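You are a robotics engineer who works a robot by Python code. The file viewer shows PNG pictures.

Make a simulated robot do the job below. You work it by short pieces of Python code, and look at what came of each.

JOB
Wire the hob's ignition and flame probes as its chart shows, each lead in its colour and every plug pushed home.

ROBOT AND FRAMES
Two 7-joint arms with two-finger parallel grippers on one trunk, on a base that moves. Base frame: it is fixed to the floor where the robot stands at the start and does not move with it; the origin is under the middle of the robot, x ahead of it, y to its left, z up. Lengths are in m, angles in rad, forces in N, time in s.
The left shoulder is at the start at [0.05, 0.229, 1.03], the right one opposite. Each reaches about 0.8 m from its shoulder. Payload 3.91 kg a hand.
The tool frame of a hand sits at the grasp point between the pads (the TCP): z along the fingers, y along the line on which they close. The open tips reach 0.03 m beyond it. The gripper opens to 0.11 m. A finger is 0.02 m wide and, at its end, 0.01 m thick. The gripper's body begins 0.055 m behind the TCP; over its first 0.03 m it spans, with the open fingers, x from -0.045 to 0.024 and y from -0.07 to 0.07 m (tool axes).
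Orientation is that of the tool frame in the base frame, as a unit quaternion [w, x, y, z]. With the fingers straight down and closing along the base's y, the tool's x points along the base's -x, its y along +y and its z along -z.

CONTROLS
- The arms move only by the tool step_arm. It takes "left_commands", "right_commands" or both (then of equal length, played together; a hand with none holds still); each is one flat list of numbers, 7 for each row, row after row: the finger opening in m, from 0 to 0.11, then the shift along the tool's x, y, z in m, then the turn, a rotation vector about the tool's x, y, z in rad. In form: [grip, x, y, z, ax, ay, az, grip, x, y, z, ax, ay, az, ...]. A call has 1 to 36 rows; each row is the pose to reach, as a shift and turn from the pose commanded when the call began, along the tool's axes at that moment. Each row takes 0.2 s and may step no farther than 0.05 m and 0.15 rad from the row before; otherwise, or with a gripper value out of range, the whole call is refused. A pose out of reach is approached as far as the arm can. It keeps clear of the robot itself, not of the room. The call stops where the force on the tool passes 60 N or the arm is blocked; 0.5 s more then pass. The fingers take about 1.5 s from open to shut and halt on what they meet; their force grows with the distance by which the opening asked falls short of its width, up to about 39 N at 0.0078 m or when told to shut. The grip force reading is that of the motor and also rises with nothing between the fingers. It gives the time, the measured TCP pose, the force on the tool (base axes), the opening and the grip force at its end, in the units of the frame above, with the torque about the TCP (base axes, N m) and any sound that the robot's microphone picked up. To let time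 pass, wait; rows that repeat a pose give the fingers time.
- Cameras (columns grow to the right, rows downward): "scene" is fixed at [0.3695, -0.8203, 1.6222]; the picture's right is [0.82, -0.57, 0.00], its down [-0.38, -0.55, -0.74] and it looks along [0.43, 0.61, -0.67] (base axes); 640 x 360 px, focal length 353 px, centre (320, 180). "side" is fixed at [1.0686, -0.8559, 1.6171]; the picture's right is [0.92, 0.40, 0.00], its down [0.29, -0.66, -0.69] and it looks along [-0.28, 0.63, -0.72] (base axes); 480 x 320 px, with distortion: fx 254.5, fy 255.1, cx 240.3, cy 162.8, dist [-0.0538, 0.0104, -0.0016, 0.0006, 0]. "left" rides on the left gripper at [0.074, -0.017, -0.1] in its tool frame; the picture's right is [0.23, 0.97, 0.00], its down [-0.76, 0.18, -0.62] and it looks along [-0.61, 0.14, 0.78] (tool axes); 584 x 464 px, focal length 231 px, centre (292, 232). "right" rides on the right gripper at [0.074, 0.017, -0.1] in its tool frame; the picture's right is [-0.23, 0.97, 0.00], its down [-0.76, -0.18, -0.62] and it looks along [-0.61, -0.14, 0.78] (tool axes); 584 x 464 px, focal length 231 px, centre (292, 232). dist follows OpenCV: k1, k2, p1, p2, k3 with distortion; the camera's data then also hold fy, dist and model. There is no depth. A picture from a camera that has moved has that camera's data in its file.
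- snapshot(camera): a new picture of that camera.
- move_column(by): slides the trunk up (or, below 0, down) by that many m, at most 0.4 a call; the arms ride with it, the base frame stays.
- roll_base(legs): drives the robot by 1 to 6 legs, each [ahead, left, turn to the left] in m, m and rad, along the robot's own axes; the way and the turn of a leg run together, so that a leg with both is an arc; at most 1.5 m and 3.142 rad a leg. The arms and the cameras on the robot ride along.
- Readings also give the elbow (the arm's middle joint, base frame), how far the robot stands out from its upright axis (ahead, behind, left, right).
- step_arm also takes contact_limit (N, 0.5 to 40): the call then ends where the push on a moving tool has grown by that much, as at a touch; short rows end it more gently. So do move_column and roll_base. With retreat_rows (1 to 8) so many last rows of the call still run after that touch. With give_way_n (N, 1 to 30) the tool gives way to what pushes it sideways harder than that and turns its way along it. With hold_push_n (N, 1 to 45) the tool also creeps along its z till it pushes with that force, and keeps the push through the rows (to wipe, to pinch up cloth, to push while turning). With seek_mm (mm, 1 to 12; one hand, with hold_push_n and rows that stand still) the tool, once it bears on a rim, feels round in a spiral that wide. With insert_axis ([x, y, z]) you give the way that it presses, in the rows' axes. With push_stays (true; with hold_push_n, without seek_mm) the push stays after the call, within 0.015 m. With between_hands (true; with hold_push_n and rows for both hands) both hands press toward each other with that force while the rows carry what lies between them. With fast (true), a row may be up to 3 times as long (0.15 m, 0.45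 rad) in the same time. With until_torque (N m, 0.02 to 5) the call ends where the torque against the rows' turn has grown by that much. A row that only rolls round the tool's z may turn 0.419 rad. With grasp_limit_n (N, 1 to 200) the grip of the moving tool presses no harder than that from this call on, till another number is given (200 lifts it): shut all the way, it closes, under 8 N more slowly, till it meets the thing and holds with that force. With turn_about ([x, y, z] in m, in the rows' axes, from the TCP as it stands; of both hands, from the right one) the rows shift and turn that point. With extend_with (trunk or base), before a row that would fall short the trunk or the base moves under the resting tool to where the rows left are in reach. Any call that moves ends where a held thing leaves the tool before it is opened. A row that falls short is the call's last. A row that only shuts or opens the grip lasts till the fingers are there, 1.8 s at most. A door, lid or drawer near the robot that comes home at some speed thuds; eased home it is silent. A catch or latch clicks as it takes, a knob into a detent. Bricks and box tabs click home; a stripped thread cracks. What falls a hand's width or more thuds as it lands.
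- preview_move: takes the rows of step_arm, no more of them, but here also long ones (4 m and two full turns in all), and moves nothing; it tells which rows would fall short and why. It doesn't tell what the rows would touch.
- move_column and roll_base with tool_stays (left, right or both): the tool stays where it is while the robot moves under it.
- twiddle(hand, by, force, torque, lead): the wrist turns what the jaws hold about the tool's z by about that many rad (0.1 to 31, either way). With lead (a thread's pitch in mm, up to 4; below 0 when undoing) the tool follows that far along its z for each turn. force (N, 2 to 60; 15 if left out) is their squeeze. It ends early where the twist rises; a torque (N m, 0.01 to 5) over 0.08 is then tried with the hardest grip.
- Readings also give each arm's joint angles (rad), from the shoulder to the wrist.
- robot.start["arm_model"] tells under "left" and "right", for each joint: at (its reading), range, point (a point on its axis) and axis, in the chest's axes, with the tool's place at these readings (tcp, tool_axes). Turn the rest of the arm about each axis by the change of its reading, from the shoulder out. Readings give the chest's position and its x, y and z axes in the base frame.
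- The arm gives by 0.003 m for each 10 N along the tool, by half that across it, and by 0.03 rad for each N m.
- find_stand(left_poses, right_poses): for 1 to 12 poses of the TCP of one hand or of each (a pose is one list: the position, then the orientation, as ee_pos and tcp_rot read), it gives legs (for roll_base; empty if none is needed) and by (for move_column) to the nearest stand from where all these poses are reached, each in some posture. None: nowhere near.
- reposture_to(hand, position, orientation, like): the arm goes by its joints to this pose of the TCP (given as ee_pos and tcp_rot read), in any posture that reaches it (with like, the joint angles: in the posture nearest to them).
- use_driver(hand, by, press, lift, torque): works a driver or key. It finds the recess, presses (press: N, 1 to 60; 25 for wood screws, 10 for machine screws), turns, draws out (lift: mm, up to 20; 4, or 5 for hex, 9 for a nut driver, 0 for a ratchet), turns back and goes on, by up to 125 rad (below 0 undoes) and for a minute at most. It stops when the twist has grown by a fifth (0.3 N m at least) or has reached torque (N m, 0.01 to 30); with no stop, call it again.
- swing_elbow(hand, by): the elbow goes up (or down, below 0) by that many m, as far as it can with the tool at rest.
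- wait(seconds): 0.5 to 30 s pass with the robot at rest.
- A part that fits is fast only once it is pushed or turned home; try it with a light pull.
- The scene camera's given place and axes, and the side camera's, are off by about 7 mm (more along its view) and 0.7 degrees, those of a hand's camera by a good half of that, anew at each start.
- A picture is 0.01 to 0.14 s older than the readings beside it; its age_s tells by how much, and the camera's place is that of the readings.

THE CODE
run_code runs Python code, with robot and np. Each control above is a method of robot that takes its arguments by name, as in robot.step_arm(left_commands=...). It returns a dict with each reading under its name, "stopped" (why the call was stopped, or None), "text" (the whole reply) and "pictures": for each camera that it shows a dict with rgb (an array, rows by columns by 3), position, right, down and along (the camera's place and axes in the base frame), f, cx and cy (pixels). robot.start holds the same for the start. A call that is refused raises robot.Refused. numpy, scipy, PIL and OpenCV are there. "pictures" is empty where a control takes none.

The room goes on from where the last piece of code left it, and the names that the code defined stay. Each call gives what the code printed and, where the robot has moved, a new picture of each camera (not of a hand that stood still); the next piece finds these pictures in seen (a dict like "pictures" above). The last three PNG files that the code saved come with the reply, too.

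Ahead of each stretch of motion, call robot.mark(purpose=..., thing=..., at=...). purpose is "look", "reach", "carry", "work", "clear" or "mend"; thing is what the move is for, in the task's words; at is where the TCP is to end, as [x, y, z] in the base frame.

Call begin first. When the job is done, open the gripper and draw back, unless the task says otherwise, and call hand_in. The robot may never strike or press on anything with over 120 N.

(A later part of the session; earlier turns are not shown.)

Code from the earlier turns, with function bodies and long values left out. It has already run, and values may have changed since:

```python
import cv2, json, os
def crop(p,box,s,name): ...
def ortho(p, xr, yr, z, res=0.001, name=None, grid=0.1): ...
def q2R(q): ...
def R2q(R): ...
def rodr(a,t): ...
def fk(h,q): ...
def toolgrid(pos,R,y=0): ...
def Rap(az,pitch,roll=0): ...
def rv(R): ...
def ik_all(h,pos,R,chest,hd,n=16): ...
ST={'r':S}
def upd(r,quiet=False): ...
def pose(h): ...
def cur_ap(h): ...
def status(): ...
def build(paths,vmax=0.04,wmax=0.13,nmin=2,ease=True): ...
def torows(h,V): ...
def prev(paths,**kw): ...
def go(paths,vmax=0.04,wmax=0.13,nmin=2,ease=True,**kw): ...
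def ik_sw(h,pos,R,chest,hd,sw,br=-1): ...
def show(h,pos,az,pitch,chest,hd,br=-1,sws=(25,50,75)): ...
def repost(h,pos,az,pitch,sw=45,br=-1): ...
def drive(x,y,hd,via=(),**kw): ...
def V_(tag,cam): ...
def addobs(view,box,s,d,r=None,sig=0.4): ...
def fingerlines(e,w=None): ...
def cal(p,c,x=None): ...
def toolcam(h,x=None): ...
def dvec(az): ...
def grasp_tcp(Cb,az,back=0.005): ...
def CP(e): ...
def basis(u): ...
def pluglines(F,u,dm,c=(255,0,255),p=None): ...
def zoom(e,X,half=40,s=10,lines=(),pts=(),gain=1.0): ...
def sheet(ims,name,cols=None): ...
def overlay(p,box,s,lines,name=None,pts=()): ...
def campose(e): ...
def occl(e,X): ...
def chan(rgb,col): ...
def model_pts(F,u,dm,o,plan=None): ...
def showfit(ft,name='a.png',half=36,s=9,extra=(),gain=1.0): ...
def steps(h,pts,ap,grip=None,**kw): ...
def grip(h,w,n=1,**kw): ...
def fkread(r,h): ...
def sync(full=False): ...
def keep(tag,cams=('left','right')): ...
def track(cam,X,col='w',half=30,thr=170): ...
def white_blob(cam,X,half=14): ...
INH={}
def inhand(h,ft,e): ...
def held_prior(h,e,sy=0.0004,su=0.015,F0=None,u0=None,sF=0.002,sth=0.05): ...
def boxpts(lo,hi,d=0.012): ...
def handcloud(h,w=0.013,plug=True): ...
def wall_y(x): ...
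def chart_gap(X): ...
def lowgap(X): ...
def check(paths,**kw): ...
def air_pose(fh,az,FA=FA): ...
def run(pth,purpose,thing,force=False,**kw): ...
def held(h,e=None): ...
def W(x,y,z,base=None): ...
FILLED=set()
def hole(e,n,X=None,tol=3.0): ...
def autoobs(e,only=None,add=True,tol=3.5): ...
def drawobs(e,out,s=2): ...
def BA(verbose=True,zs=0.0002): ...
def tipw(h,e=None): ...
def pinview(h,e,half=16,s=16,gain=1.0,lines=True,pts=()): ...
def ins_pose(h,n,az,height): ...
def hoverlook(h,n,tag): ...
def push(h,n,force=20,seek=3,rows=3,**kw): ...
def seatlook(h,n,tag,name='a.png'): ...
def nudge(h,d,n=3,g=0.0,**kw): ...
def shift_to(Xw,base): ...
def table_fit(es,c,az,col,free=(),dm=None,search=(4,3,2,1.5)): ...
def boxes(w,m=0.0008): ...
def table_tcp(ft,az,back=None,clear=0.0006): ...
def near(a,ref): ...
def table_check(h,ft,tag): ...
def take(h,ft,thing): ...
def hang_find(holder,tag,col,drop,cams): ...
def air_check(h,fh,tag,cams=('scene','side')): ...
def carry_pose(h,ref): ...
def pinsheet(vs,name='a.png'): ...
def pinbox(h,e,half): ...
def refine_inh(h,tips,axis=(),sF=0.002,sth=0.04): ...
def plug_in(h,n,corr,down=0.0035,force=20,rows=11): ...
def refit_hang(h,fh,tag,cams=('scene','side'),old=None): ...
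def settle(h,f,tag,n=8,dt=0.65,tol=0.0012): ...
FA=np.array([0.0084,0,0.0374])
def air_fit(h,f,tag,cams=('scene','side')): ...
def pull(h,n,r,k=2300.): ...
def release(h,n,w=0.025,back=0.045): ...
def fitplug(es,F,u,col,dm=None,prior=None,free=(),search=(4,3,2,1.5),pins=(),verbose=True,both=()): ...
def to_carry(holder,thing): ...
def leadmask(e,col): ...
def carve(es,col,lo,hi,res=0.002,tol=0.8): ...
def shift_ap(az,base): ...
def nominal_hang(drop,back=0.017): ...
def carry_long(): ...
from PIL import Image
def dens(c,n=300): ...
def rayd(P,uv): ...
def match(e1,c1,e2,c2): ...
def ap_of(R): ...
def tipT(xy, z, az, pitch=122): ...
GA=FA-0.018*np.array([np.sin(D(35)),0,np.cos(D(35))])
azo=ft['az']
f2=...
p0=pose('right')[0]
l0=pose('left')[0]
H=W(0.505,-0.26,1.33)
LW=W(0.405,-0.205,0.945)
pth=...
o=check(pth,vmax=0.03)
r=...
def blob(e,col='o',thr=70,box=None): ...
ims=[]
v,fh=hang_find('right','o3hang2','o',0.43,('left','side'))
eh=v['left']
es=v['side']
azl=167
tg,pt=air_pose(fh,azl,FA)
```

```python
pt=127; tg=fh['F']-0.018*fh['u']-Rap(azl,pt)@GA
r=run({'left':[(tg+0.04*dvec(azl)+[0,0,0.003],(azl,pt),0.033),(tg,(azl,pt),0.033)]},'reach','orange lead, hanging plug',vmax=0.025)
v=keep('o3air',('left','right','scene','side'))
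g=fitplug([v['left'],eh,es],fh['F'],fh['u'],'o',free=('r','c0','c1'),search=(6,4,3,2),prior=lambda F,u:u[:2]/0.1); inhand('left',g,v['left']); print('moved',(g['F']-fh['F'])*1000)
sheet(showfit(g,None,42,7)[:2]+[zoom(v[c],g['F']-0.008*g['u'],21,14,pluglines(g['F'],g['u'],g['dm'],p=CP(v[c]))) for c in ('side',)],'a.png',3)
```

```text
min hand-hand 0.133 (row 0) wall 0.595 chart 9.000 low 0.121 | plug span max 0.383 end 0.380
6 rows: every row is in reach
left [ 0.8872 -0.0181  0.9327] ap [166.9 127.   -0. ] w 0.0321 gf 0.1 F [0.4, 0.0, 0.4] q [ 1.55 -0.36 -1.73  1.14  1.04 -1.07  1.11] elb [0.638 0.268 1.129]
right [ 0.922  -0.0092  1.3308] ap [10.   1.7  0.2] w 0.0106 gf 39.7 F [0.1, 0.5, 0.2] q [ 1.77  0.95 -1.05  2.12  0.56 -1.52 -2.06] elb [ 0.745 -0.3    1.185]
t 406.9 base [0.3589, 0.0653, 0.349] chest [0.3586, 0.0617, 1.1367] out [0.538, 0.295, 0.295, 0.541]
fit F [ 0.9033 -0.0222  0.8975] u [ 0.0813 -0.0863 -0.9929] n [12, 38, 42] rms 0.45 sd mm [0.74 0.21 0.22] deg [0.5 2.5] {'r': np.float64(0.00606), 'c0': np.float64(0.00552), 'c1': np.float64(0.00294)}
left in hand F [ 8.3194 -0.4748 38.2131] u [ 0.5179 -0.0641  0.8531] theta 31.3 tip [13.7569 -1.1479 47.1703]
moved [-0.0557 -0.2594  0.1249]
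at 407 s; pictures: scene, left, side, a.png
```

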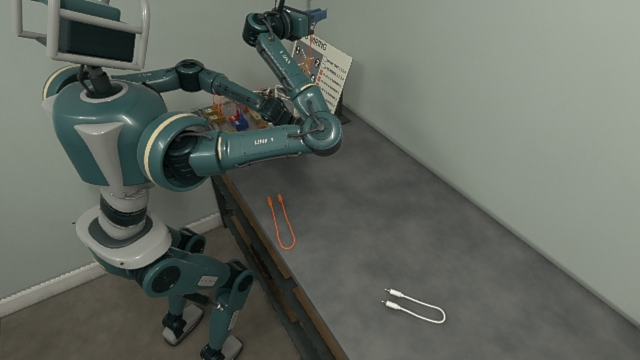

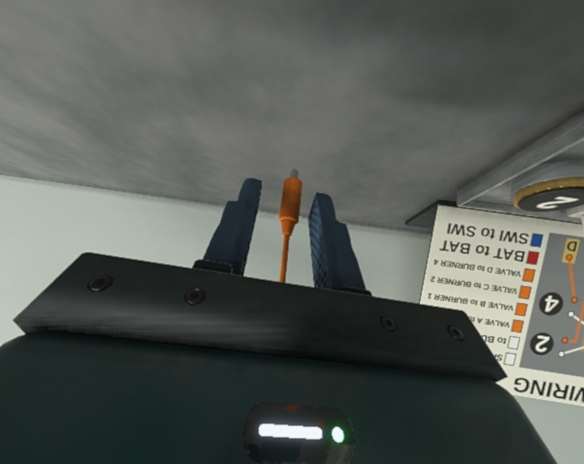

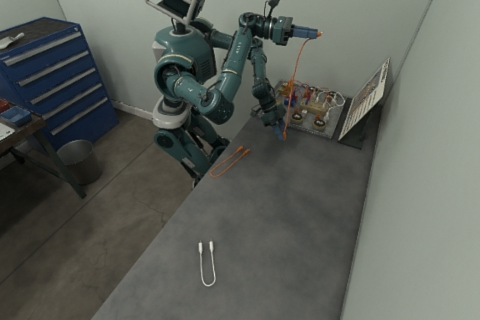

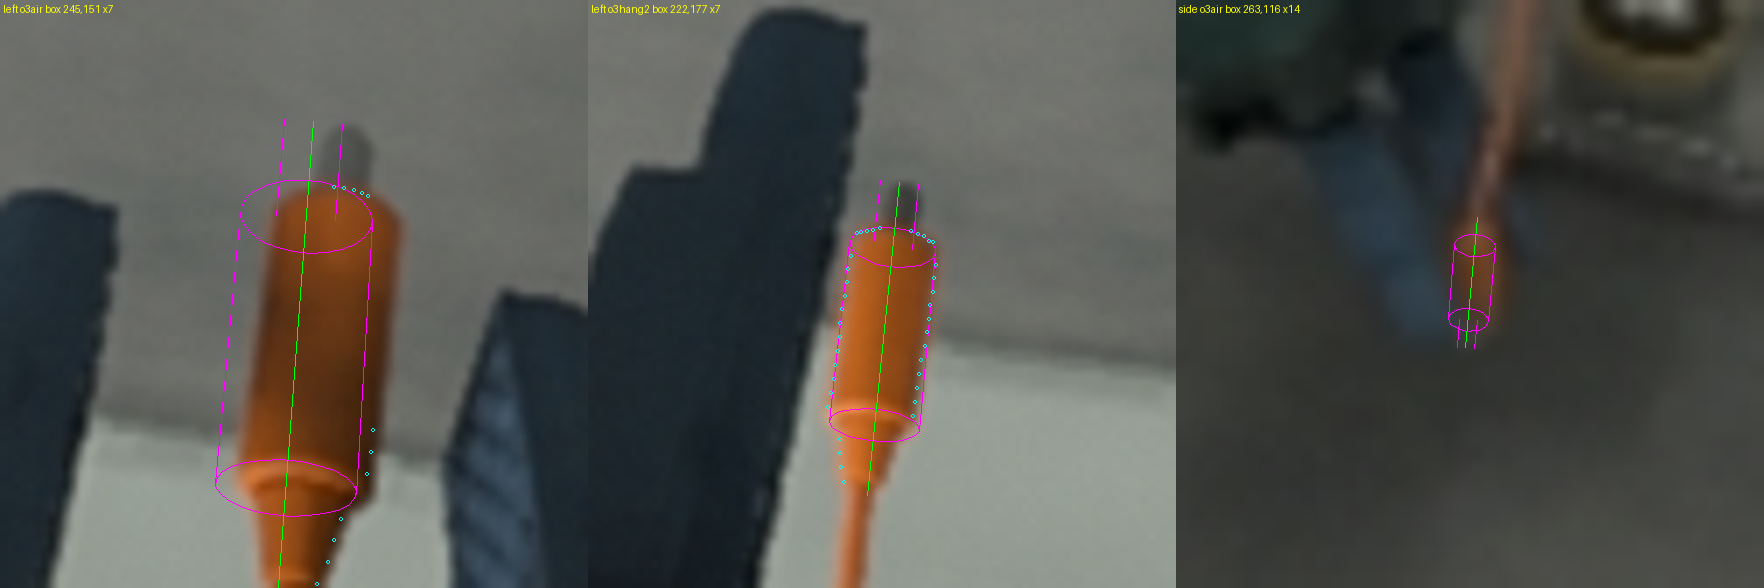

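```python
v,g=air_fit('left',fh,'o3air2',cams=('side',))
take('left',g,'orange lead, hanging plug')
pl,pr=pose('left')[0],pose('right')[0]; al,ar=cur_ap('left'),cur_ap('right')
ptL=90+np.degrees(np.arctan2(INH['left'][1][0],INH['left'][1][2]))
CL=np.array([0.815,0.30,1.03]); CR=np.array([0.935,0.125,1.06]); azL=192; azR=-115
pth={'left':[(pl+0.35*(CL-pl)+[0,0,0.015],(al[0]+0.4*(azL-al[0]),126),0),(pl+0.78*(CL-pl)+[0,0,0.012],(al[0]+0.8*(azL-al[0]),ptL),0),(CL,(azL,ptL),0)],
     'right':[(pr+0.4*(CR-pr)+[0.02,-0.05,0],(ar[0]+0.38*(azR-ar[0]),48),0),(pr+0.8*(CR-pr)+[0.01,-0.025,0],(ar[0]+0.8*(azR-ar[0]),102),0),(CR,(azR,125),0)]}
o=check(pth); print(np.round(o[:,[0,4]].T,3)); prev(pth)
pL,aL=ins_pose('left','C',azL,0.006); show('left',pL,*aL,ST['r']['chest position'],20)
pR,aR=ins_pose('right','T2',-112,0.006); show('right',pR,*aR,ST['r']['chest position'],20)
```

```text
fit F [ 0.9037 -0.0193  0.8974] u [ 0.0534 -0.0242 -0.9983] n [42] rms 0.17 sd mm [0.1  0.09 0.1 ] deg [0.2 0.2] {'r': np.float64(0.00579), 'c0': np.float64(0.00422), 'c1': np.float64(0.00157)}
left in hand F [ 8.5398  2.4795 38.0674] u [ 0.554  -0.0099  0.8325] theta 33.6 tip [14.3569  2.3757 46.8082]
moved [0.4 2.7 0.1]
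grip 0.011 39.4 [0.5, -0.1, 0.8] INH (array([0.0085, 0.    , 0.0381]), array([0.554 , 0.    , 0.8325]))
min hand-hand 0.115 (row 8) wall 0.327 chart 0.341 low 0.106 | plug span max 0.373 end 0.197
[[0.14  0.137 0.131 0.126 0.122 0.119 0.117 0.116 0.115 0.116 0.117 0.119 0.121 0.124 0.127 0.13  0.131 0.127 0.125 0.125 0.126 0.125 0.123 0.122
  0.121 0.121]
 [0.373 0.36  0.341 0.324 0.308 0.293 0.28  0.268 0.257 0.247 0.239 0.23  0.223 0.216 0.209 0.203 0.198 0.193 0.19  0.189 0.189 0.19  0.191 0.194
  0.196 0.197]]
26 rows: every row is in reach
left [0.7503 0.3516 0.8772] 192 123.64400132188324 L=0.337 sw 25 err 0.000 [ 0.36  0.29 -0.48  2.1   0.22 -1.73  0.46] [0.42 0.41 0.86]
left [0.7503 0.3516 0.8772] 192 123.64400132188324 L=0.337 sw 50 err 0.000 [ 0.61  0.59 -0.81  2.1   0.46 -1.6   0.82] [0.43 0.5  0.93]
left [0.7503 0.3516 0.8772] 192 123.64400132188324 L=0.337 sw 75 err 0.000 [ 1.03  0.78 -1.31  2.1   0.65 -1.39  1.15] [0.45 0.56 1.02]
right [0.9925 0.3005 0.8752] -112 124.85073563970536 L=0.586 sw 25 err 0.000 [ 1.07 -0.1  -0.54  0.71  0.69 -1.16 -0.45] [ 0.73 -0.    1.  ]
right [0.9925 0.3005 0.8752] -112 124.85073563970536 L=0.586 sw 50 err 0.000 [ 1.17  0.01 -0.95  0.71  1.04 -1.04 -0.34] [ 0.75 -0.03  1.03]
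right [0.9925 0.3005 0.8752] -112 124.85073563970536 L=0.586 sw 75 err 0.000 [ 1.31  0.07 -1.37  0.71  1.42 -0.9  -0.27] [ 0.77 -0.04  1.06]
at 408 s; pictures: scene, left, side, a.png
```

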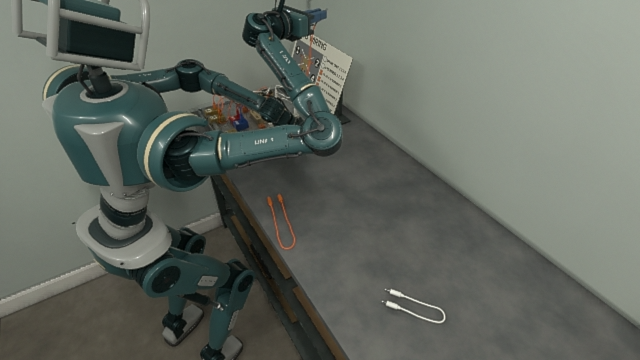

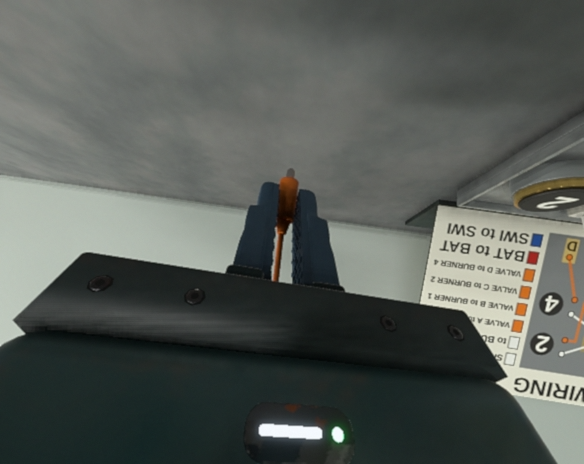

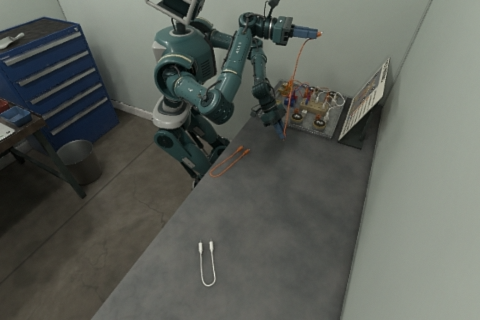

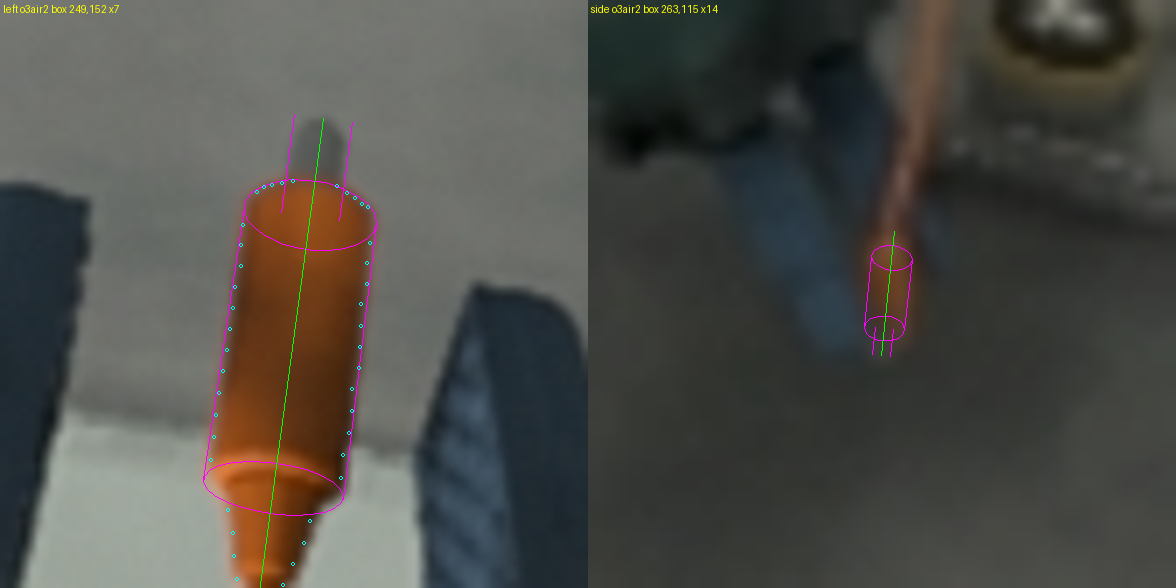

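```python
CL=np.array([0.785,0.325,1.0]); CR=np.array([0.915,0.15,1.03])
pth={'left':[(pl+0.35*(CL-pl)+[0,0,0.02],(al[0]+0.4*(azL-al[0]),126),0),(pl+0.78*(CL-pl)+[0,0,0.02],(al[0]+0.8*(azL-al[0]),ptL),0),(CL,(azL,ptL),0)],
     'right':[(pr+0.4*(CR-pr)+[0.02,-0.05,0],(ar[0]+0.38*(azR-ar[0]),48),0),(pr+0.8*(CR-pr)+[0.01,-0.025,0],(ar[0]+0.8*(azR-ar[0]),102),0),(CR,(azR,125),0)]}
r=run(pth,'carry','orange lead to valve C and probe 2')
v=keep('o3board',('left','right','scene','side'))
pinsheet([v])
```

```text
min hand-hand 0.112 (row 7) wall 0.304 chart 0.309 low 0.106 | plug span max 0.373 end 0.203
26 rows: every row is in reach
left [0.7856 0.3249 0.9996] ap [192.  123.8  -0.3] w 0.011 gf 39.0 F [-0.3, 0.2, 0.2] q [ 1.75  0.66 -1.7   2.03  1.12 -1.31  1.3 ] elb [0.507 0.544 1.177]
right [0.9152 0.1495 1.0289] ap [-115.   124.9   -0.2] w 0.0106 gf 38.7 F [-0.2, -0.2, 0.1] q [ 1.87  0.72 -1.82  1.7   1.67 -0.9   0.21] elb [ 0.771 -0.236  1.202]
t 413.3 base [0.3589, 0.0653, 0.349] chest [0.3569, 0.062, 1.1352] out [0.585, 0.295, 0.465, 0.486]
at 413 s; pictures: scene, right, left, side, a.png
```

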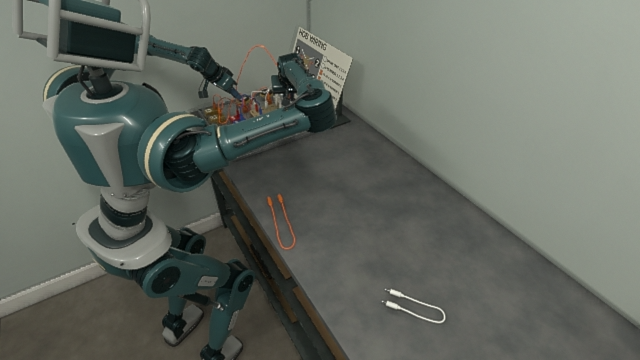

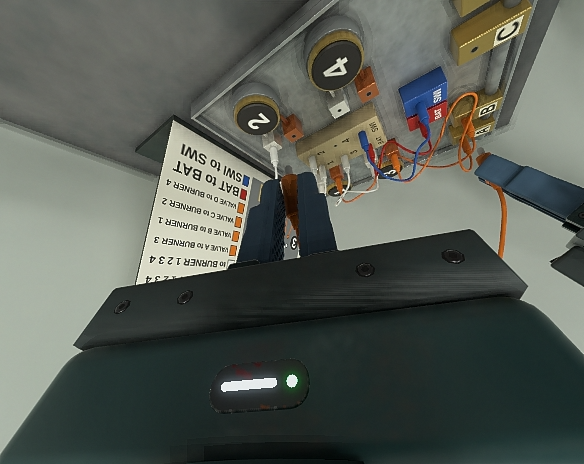

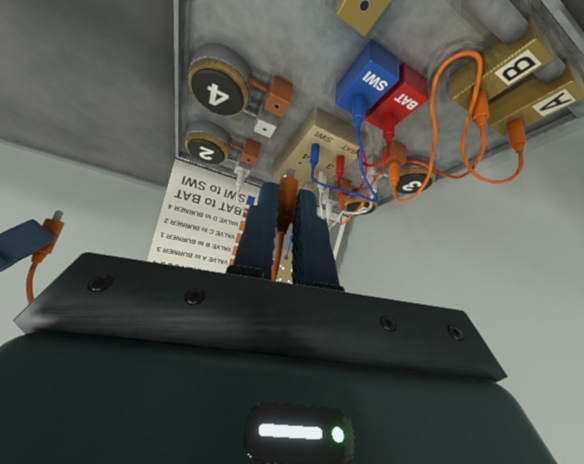

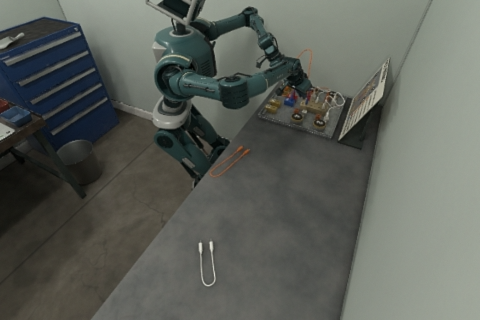

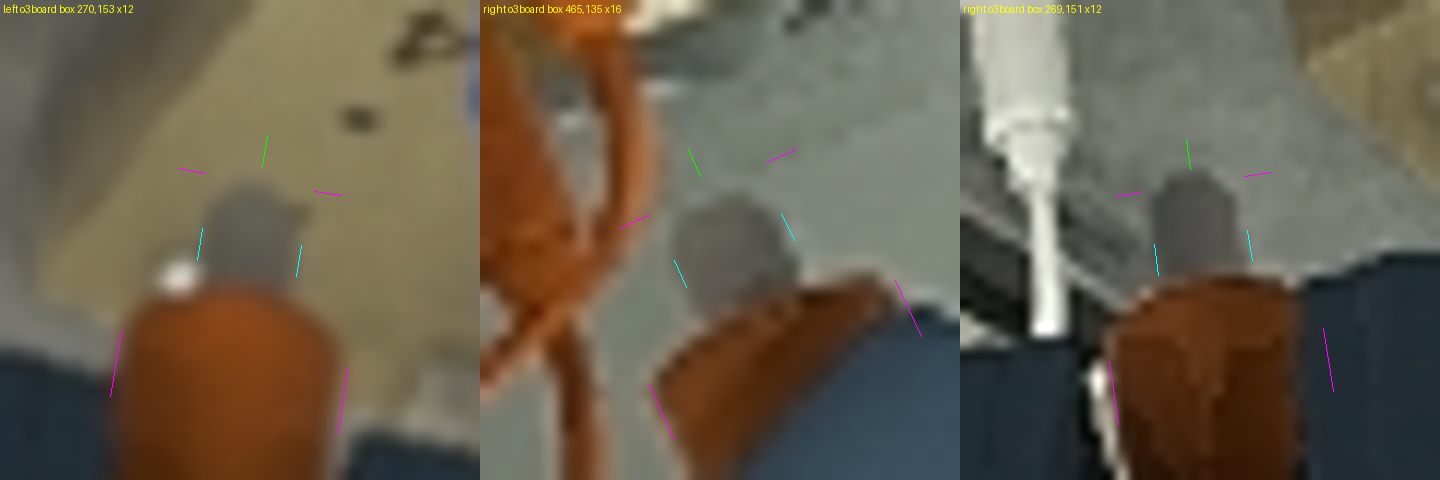

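```python
refine_inh('left',[(v['left'],(290.9,168.1))]); refine_inh('right',[(v['right'],(288.0,165.0))])
pv=pinview('right',v['left'],15,16); pv.save('b.png')
pL,aL=ins_pose('left','C',192,0.006); print(pL,aL)
r0=pose('right')[0]; RW=np.array([0.90,0.175,0.96]); aR=cur_ap('right')[:2]
pth={'left':[(pL+[0.004,-0.003,0.04],aL,0),(pL,aL,0)],'right':[(r0+0.7*(RW-r0),(-113,125),0),(RW,(-112,125),0)]}
r=run(pth,'carry','orange plug to valve C',vmax=0.025)
v=hoverlook('left','C','Chover')
```

```text
left shift mm [-0.44 -0.3   0.98] deg -0.2 tip [13.9 -0.3 47.8] res [0.6 0.1]
right shift mm [ 0.92 -0.04  0.15] deg 0.2 tip [ 9.1 -0.  49. ] res [0.1 0. ]
[0.7494 0.3517 0.8779] (192, np.float64(123.42466766221531))
min hand-hand 0.129 (row 0) wall 0.279 chart 0.268 low 0.003 | plug span max 0.229 end 0.229
8 rows: every row is in reach
left [0.7492 0.351  0.8766] ap [191.8 123.3   0.1] w 0.011 gf 38.7 F [0.0, 1.0, 0.0] q [ 1.51  0.77 -1.86  2.1   0.76 -1.16  1.42] elb [0.48  0.565 1.117]
right [0.8993 0.1741 0.9587] ap [-112.1  125.1    0.2] w 0.0106 gf 39.1 F [-0.5, -0.6, 0.1] q [ 1.73  0.65 -1.86  1.71  1.51 -0.77  0.28] elb [ 0.781 -0.211  1.175]
t 415.4 base [0.3588, 0.0653, 0.349] chest [0.3589, 0.0616, 1.1389] out [0.581, 0.295, 0.497, 0.469]
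left Chover {'E4': ([0.5, 0.5], 34), 'T4': ([0.6, 0.2], 28), 'C': ([0.5, 0.4], 62), 'D': ([0.4, 0.4], 85)}
   left tip minus hole (mm) [ 0.46 -0.83  5.14]
right Chover {'E4': ([-0.1, 0.0], 143), 'T2': ([0.0, 0.1], 72), 'T4': ([-0.3, -0.1], 80), 'C': ([-0.3, 0.0], 74), 'D': ([-0.4, 0.0], 109)}
   right tip minus hole (mm) [ 1.26 -0.43  5.14]
  model: tip minus hole [ 0.96 -0.43  5.14] axis [-0.0004 -0.0011 -1.    ]
at 415 s; pictures: scene, right, left, side, b.png, a.png
```

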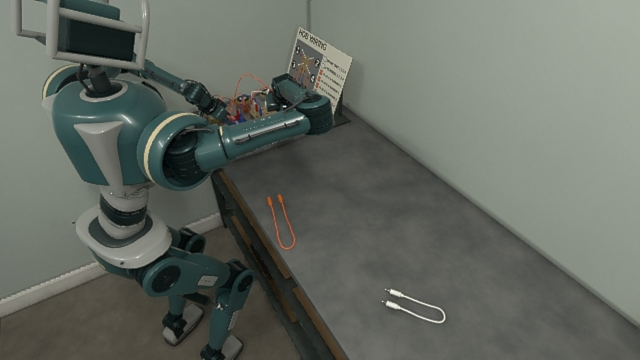

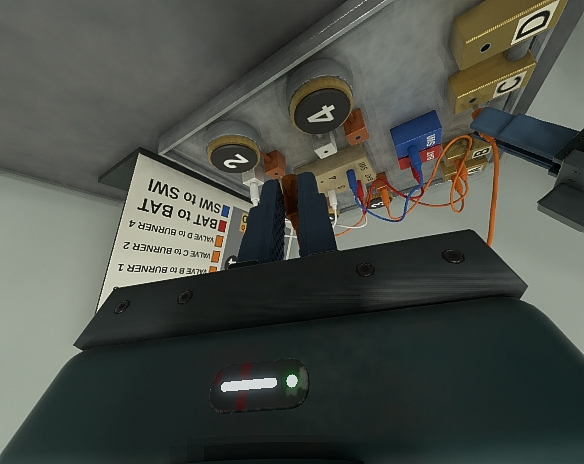

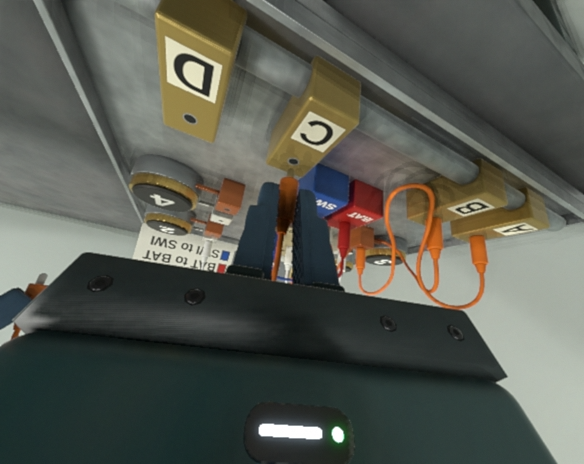

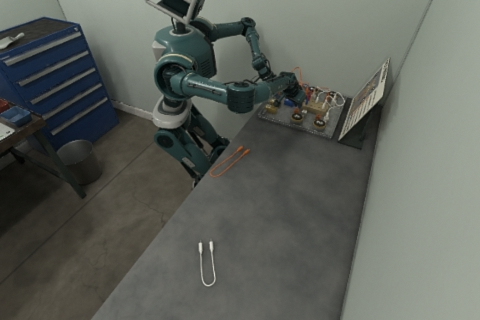

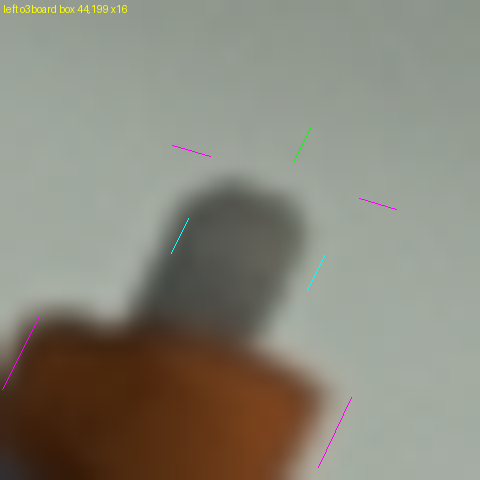

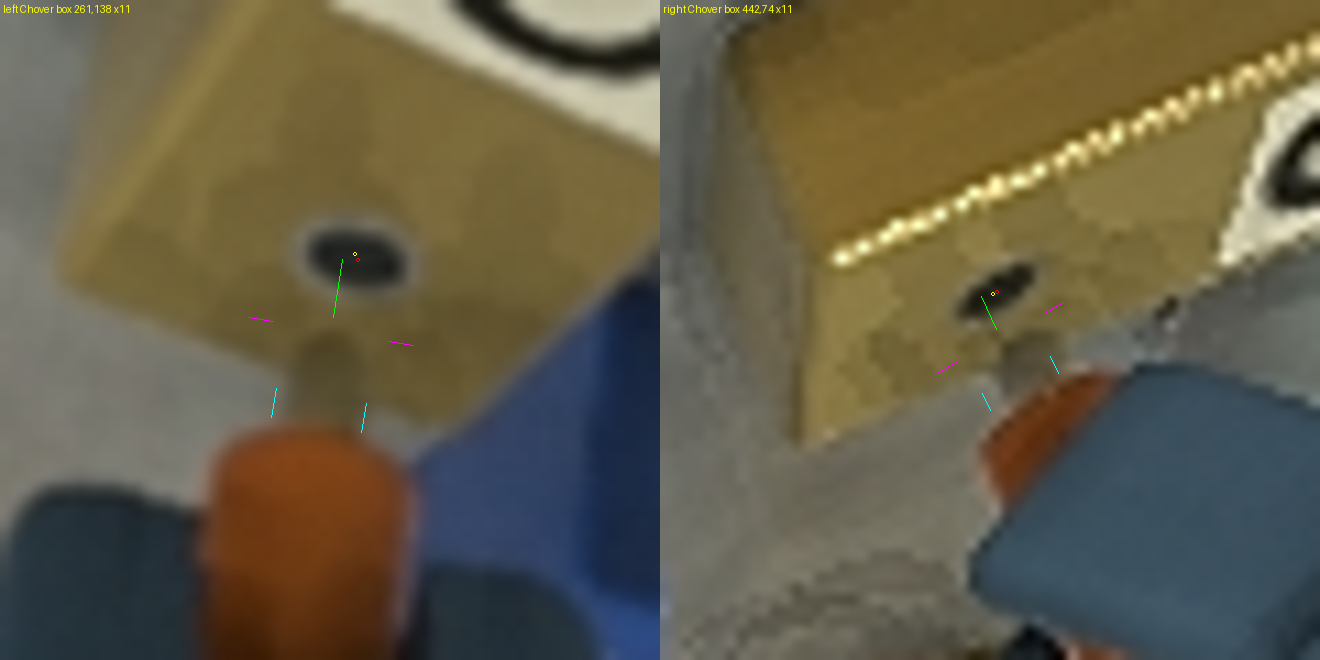

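```python
ok=plug_in('left','C',[-0.2,0.7],down=0.003); print(ok)
if ok: FILLED.add('C')
v=seatlook('left','C','Cin')
v=V_('Cin','left'); pinview('right',v,15,16).save('b.png')
```

```text
time: 418.3
left_ee_pos: [0.7492, 0.3506, 0.8598]
left_contact_force: [-5.9, 0.9, 20.7]
left_mean force: [-2.0, -0.05, 13.19]
left_ft_torque: [0.12, -0.02, 0.01]
left_gripper_width: 0.011
left_grip_force: 39.0
left joints allow a turn about the tool's z of: [4.887, -2.793]
heard: snap
stops so far: 1
face minus socket (mm) [ 0.91 -1.03 -0.59]
nudge [0, 0, 0.010304347826086956] F [1.8, -2.0, 0.2] mean None pos [0.7496, 0.353, 0.8603] []
nudge [0, 0, 0.001391304347826087] F [2.7, -2.1, -1.6] mean [2.79, -2.23, -2.52] pos [0.7496, 0.353, 0.8603] []
pull -1.6 rise 0.0005 HOLDS
True
at 420 s; pictures: scene, left, side, a.png, b.png
```

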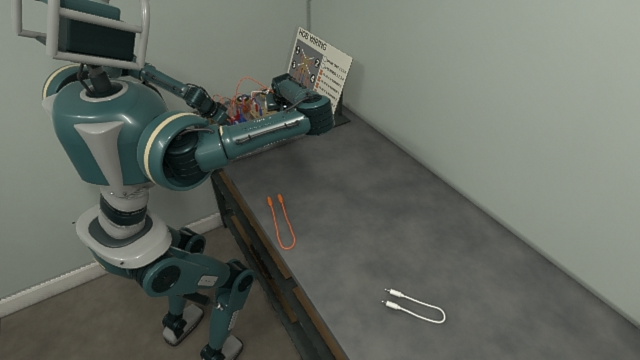

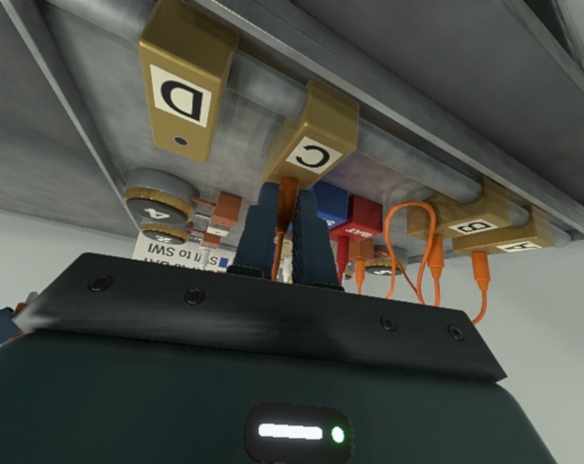

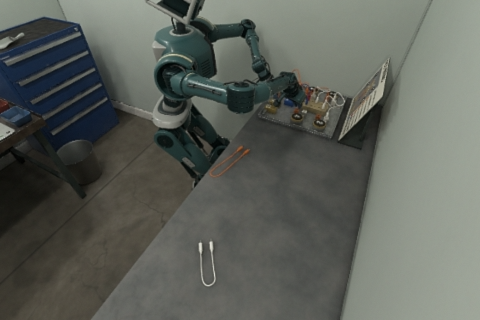

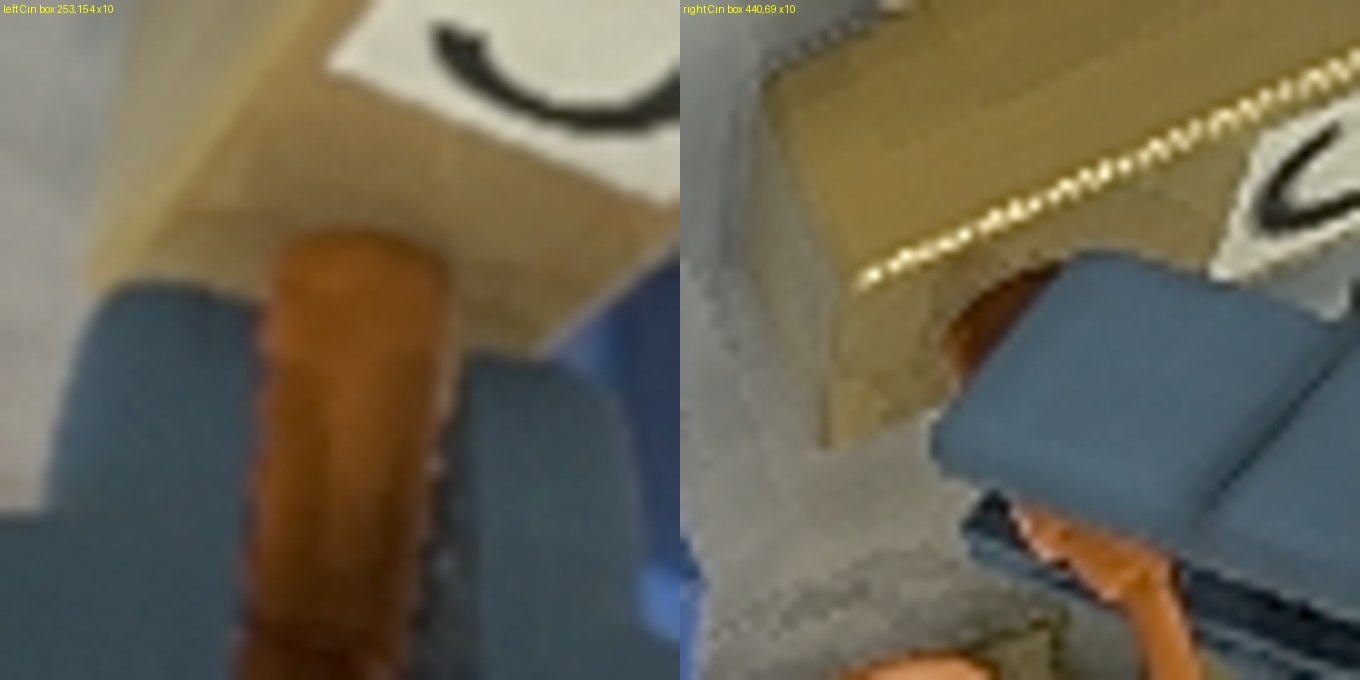

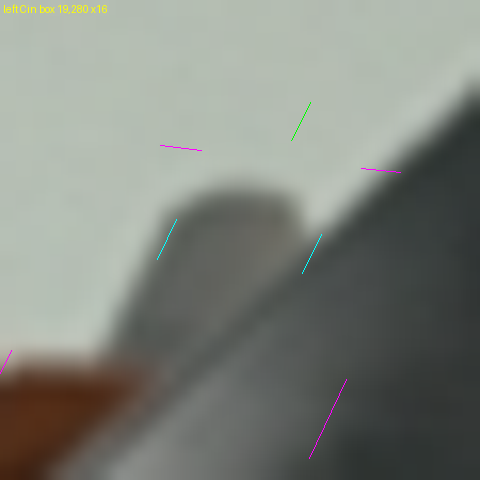

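```python
refine_inh('right',[(V_('o3board','right'),(288.0,165.0)),(V_('o3board','left'),(59.9,210.4))])
b=release('left','C')
aL=cur_ap('left'); r0=pose('right')[0]
pR,aR=ins_pose('right','T2',-114,0.006); print(pR,aR)
LW=np.array([0.745,0.385,1.05])
pth={'right':[(r0+[0.01,0.005,0.0],None,0),(np.array([0.96,0.235,0.95]),aR,0),(pR+[-0.002,-0.004,0.04],aR,0),(pR,aR,0)],
     'left':[(b,aL[:2],0.025),(np.array([0.715,0.355,0.975]),(191,117),0.027),(LW,(190,110),0.027),(None,None,None)]}
o=check(pth,vmax=0.028); show('left',np.array([0.715,0.355,0.975]),191,117,ST['r']['chest position'],20,sws=(75,90)); show('left',LW,190,110,ST['r']['chest position'],20,sws=(75,90))
if o[:,0].min()>0.035:
    r=run(pth,'carry','orange plug to flame probe 2',vmax=0.028)
    v=hoverlook('right','T2','T2hover')
```

```text
right shift mm [ 0.42  0.07 -1.09] deg 0.2 tip [ 9.6  0.  47.9] res [-0.2  0.1  0.1 -0.1]
opened 0.025 [0.0, -0.6, 0.3]
[0.9924 0.3021 0.875 ] (-114, np.float64(125.24408341226092))
min hand-hand 0.164 (row 0) wall 0.242 chart 0.149 low 0.001 | plug span max 0.299 end 0.299
left [0.715 0.355 0.975] 191 117 L=0.308 sw 75 err 0.000 [ 1.24  0.83 -1.18  2.22  1.04 -1.62  1.11] [0.45 0.57 1.07]
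left [0.715 0.355 0.975] 191 117 L=0.308 sw 90 err 0.000 [ 1.58  0.88 -1.56  2.22  1.15 -1.41  1.22] [0.45 0.58 1.14]
left [0.745 0.385 1.05 ] 190 110 L=0.375 sw 75 err 0.000 [ 1.48  0.78 -1.16  1.95  1.35 -1.72  0.92] [0.47 0.57 1.13]
left [0.745 0.385 1.05 ] 190 110 L=0.375 sw 90 err 0.000 [ 1.78  0.83 -1.53  1.95  1.49 -1.5   0.96] [0.46 0.57 1.19]
min hand-hand 0.164 (row 0) wall 0.242 chart 0.149 low 0.001 | plug span max 0.299 end 0.299
12 rows: every row is in reach
left [0.7447 0.3839 1.0505] ap [190.3 109.9  -0.2] w 0.0266 gf 0.0 F [0.3, 0.8, 1.3] q [ 1.86  0.82 -1.62  1.95  1.52 -1.46  0.97] elb [0.457 0.568 1.2  ]
right [0.992  0.3029 0.8742] ap [-113.7  125.3   -0. ] w 0.0106 gf 38.7 F [0.6, -0.4, 0.0] q [ 1.44  0.07 -1.74  0.72  1.74 -0.75 -0.22] elb [ 0.777 -0.035  1.093]
t 423.9 base [0.3589, 0.0653, 0.349] chest [0.3572, 0.0605, 1.1369] out [0.71, 0.295, 0.503, 0.3]
right T2hover {'E4': ([-0.9, -0.1], 138), 'T2': ([-1.0, -0.1], 82), 'T4': ([-0.9, -0.1], 96), 'S4': ([-0.9, -0.3], 88)}
   right tip minus hole (mm) [-0.02  0.55  5.91]
left T2hover {'E4': ([-0.9, -0.3], 67), 'T2': ([-1.3, -0.2], 30), 'T4': ([-0.8, -0.4], 50), 'D': ([-0.6, -0.2], 83)}
   left tip minus hole (mm) [0.28 0.65 5.91]
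  model: tip minus hole [-1.02  0.45  5.91] axis [ 0.0002  0.0012 -1.    ]
at 424 s; pictures: scene, right, left, side, a.png
```

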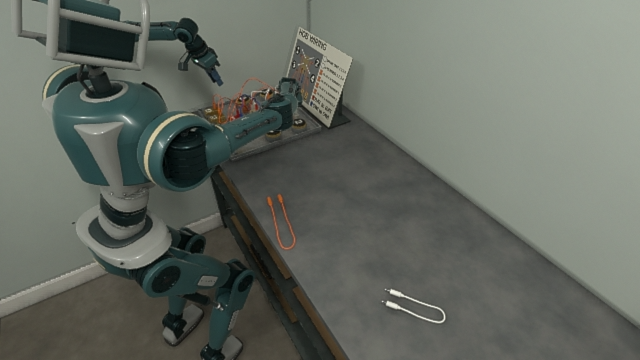

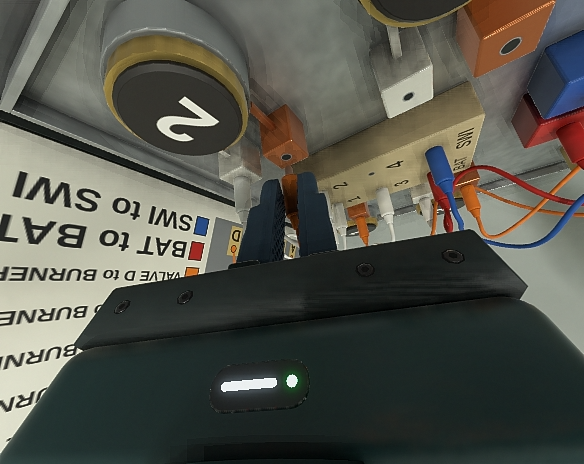

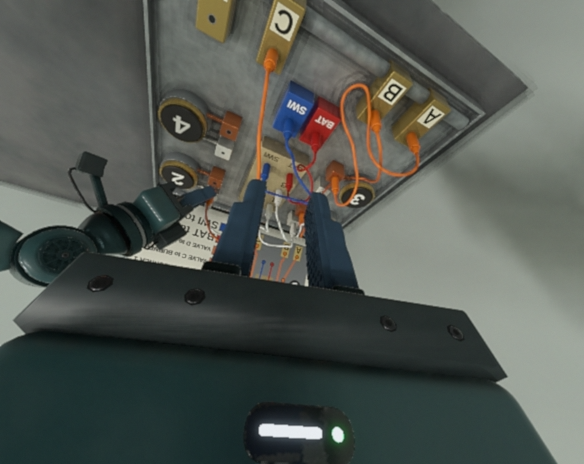

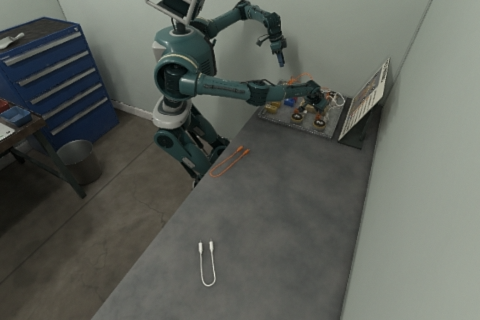

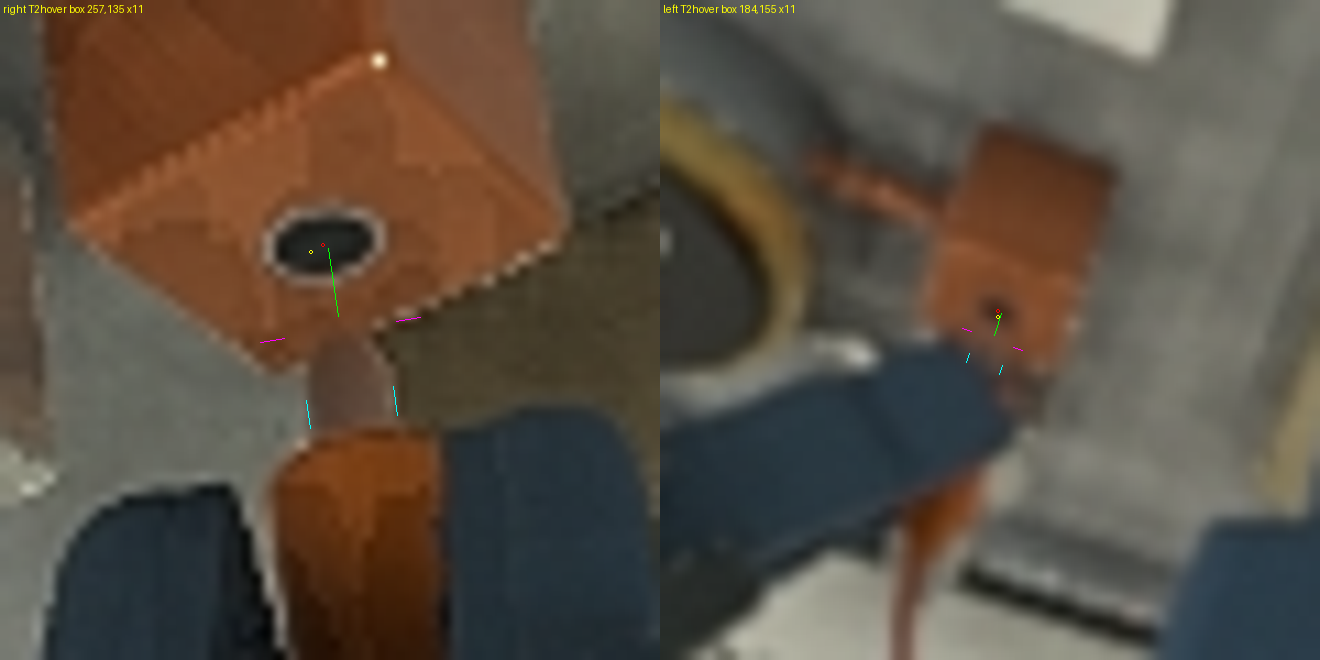

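```python
ok=plug_in('right','T2',[0.05,-0.65],down=0.003); print(ok)
if ok: FILLED.add('T2')
v=seatlook('right','T2','T2in')
vs=keep('T2in2',('left','scene','side'))
crop(vs['scene']['p'],(190,50,350,170),7,'b.png'); crop(vs['side']['p'],(250,55,370,150),9,'c.png')
```

```text
time: 426.7
right_ee_pos: [0.9921, 0.3018, 0.8584]
right_contact_force: [-4.0, -5.9, 19.7]
right_mean force: [-3.22, -2.97, 12.32]
right_ft_torque: [0.18, 0.06, 0.06]
right_gripper_width: 0.0106
right_grip_force: 39.8
right joints allow a turn about the tool's z of: [3.316, -2.618]
heard: snap
stops so far: 1
face minus socket (mm) [-0.15  0.13  0.1 ]
nudge [0, 0, 0.009869565217391305] F [-2.6, -0.6, 4.5] mean None pos [0.9923, 0.3022, 0.8586] []
nudge [0, 0, 0.003260869565217391] F [-1.0, 0.5, -0.5] mean [-0.09, 0.43, 0.41] pos [0.9923, 0.3023, 0.8588] []
nudge [0, 0, 0.0010869565217391304] F [0.7, 0.5, -2.8] mean [-0.11, 0.94, -2.27] pos [0.9918, 0.3017, 0.8587] []
pull -2.8 rise 0.0003 HOLDS
True
at 429 s; pictures: scene, right, side, a.png, b.png, c.png
```

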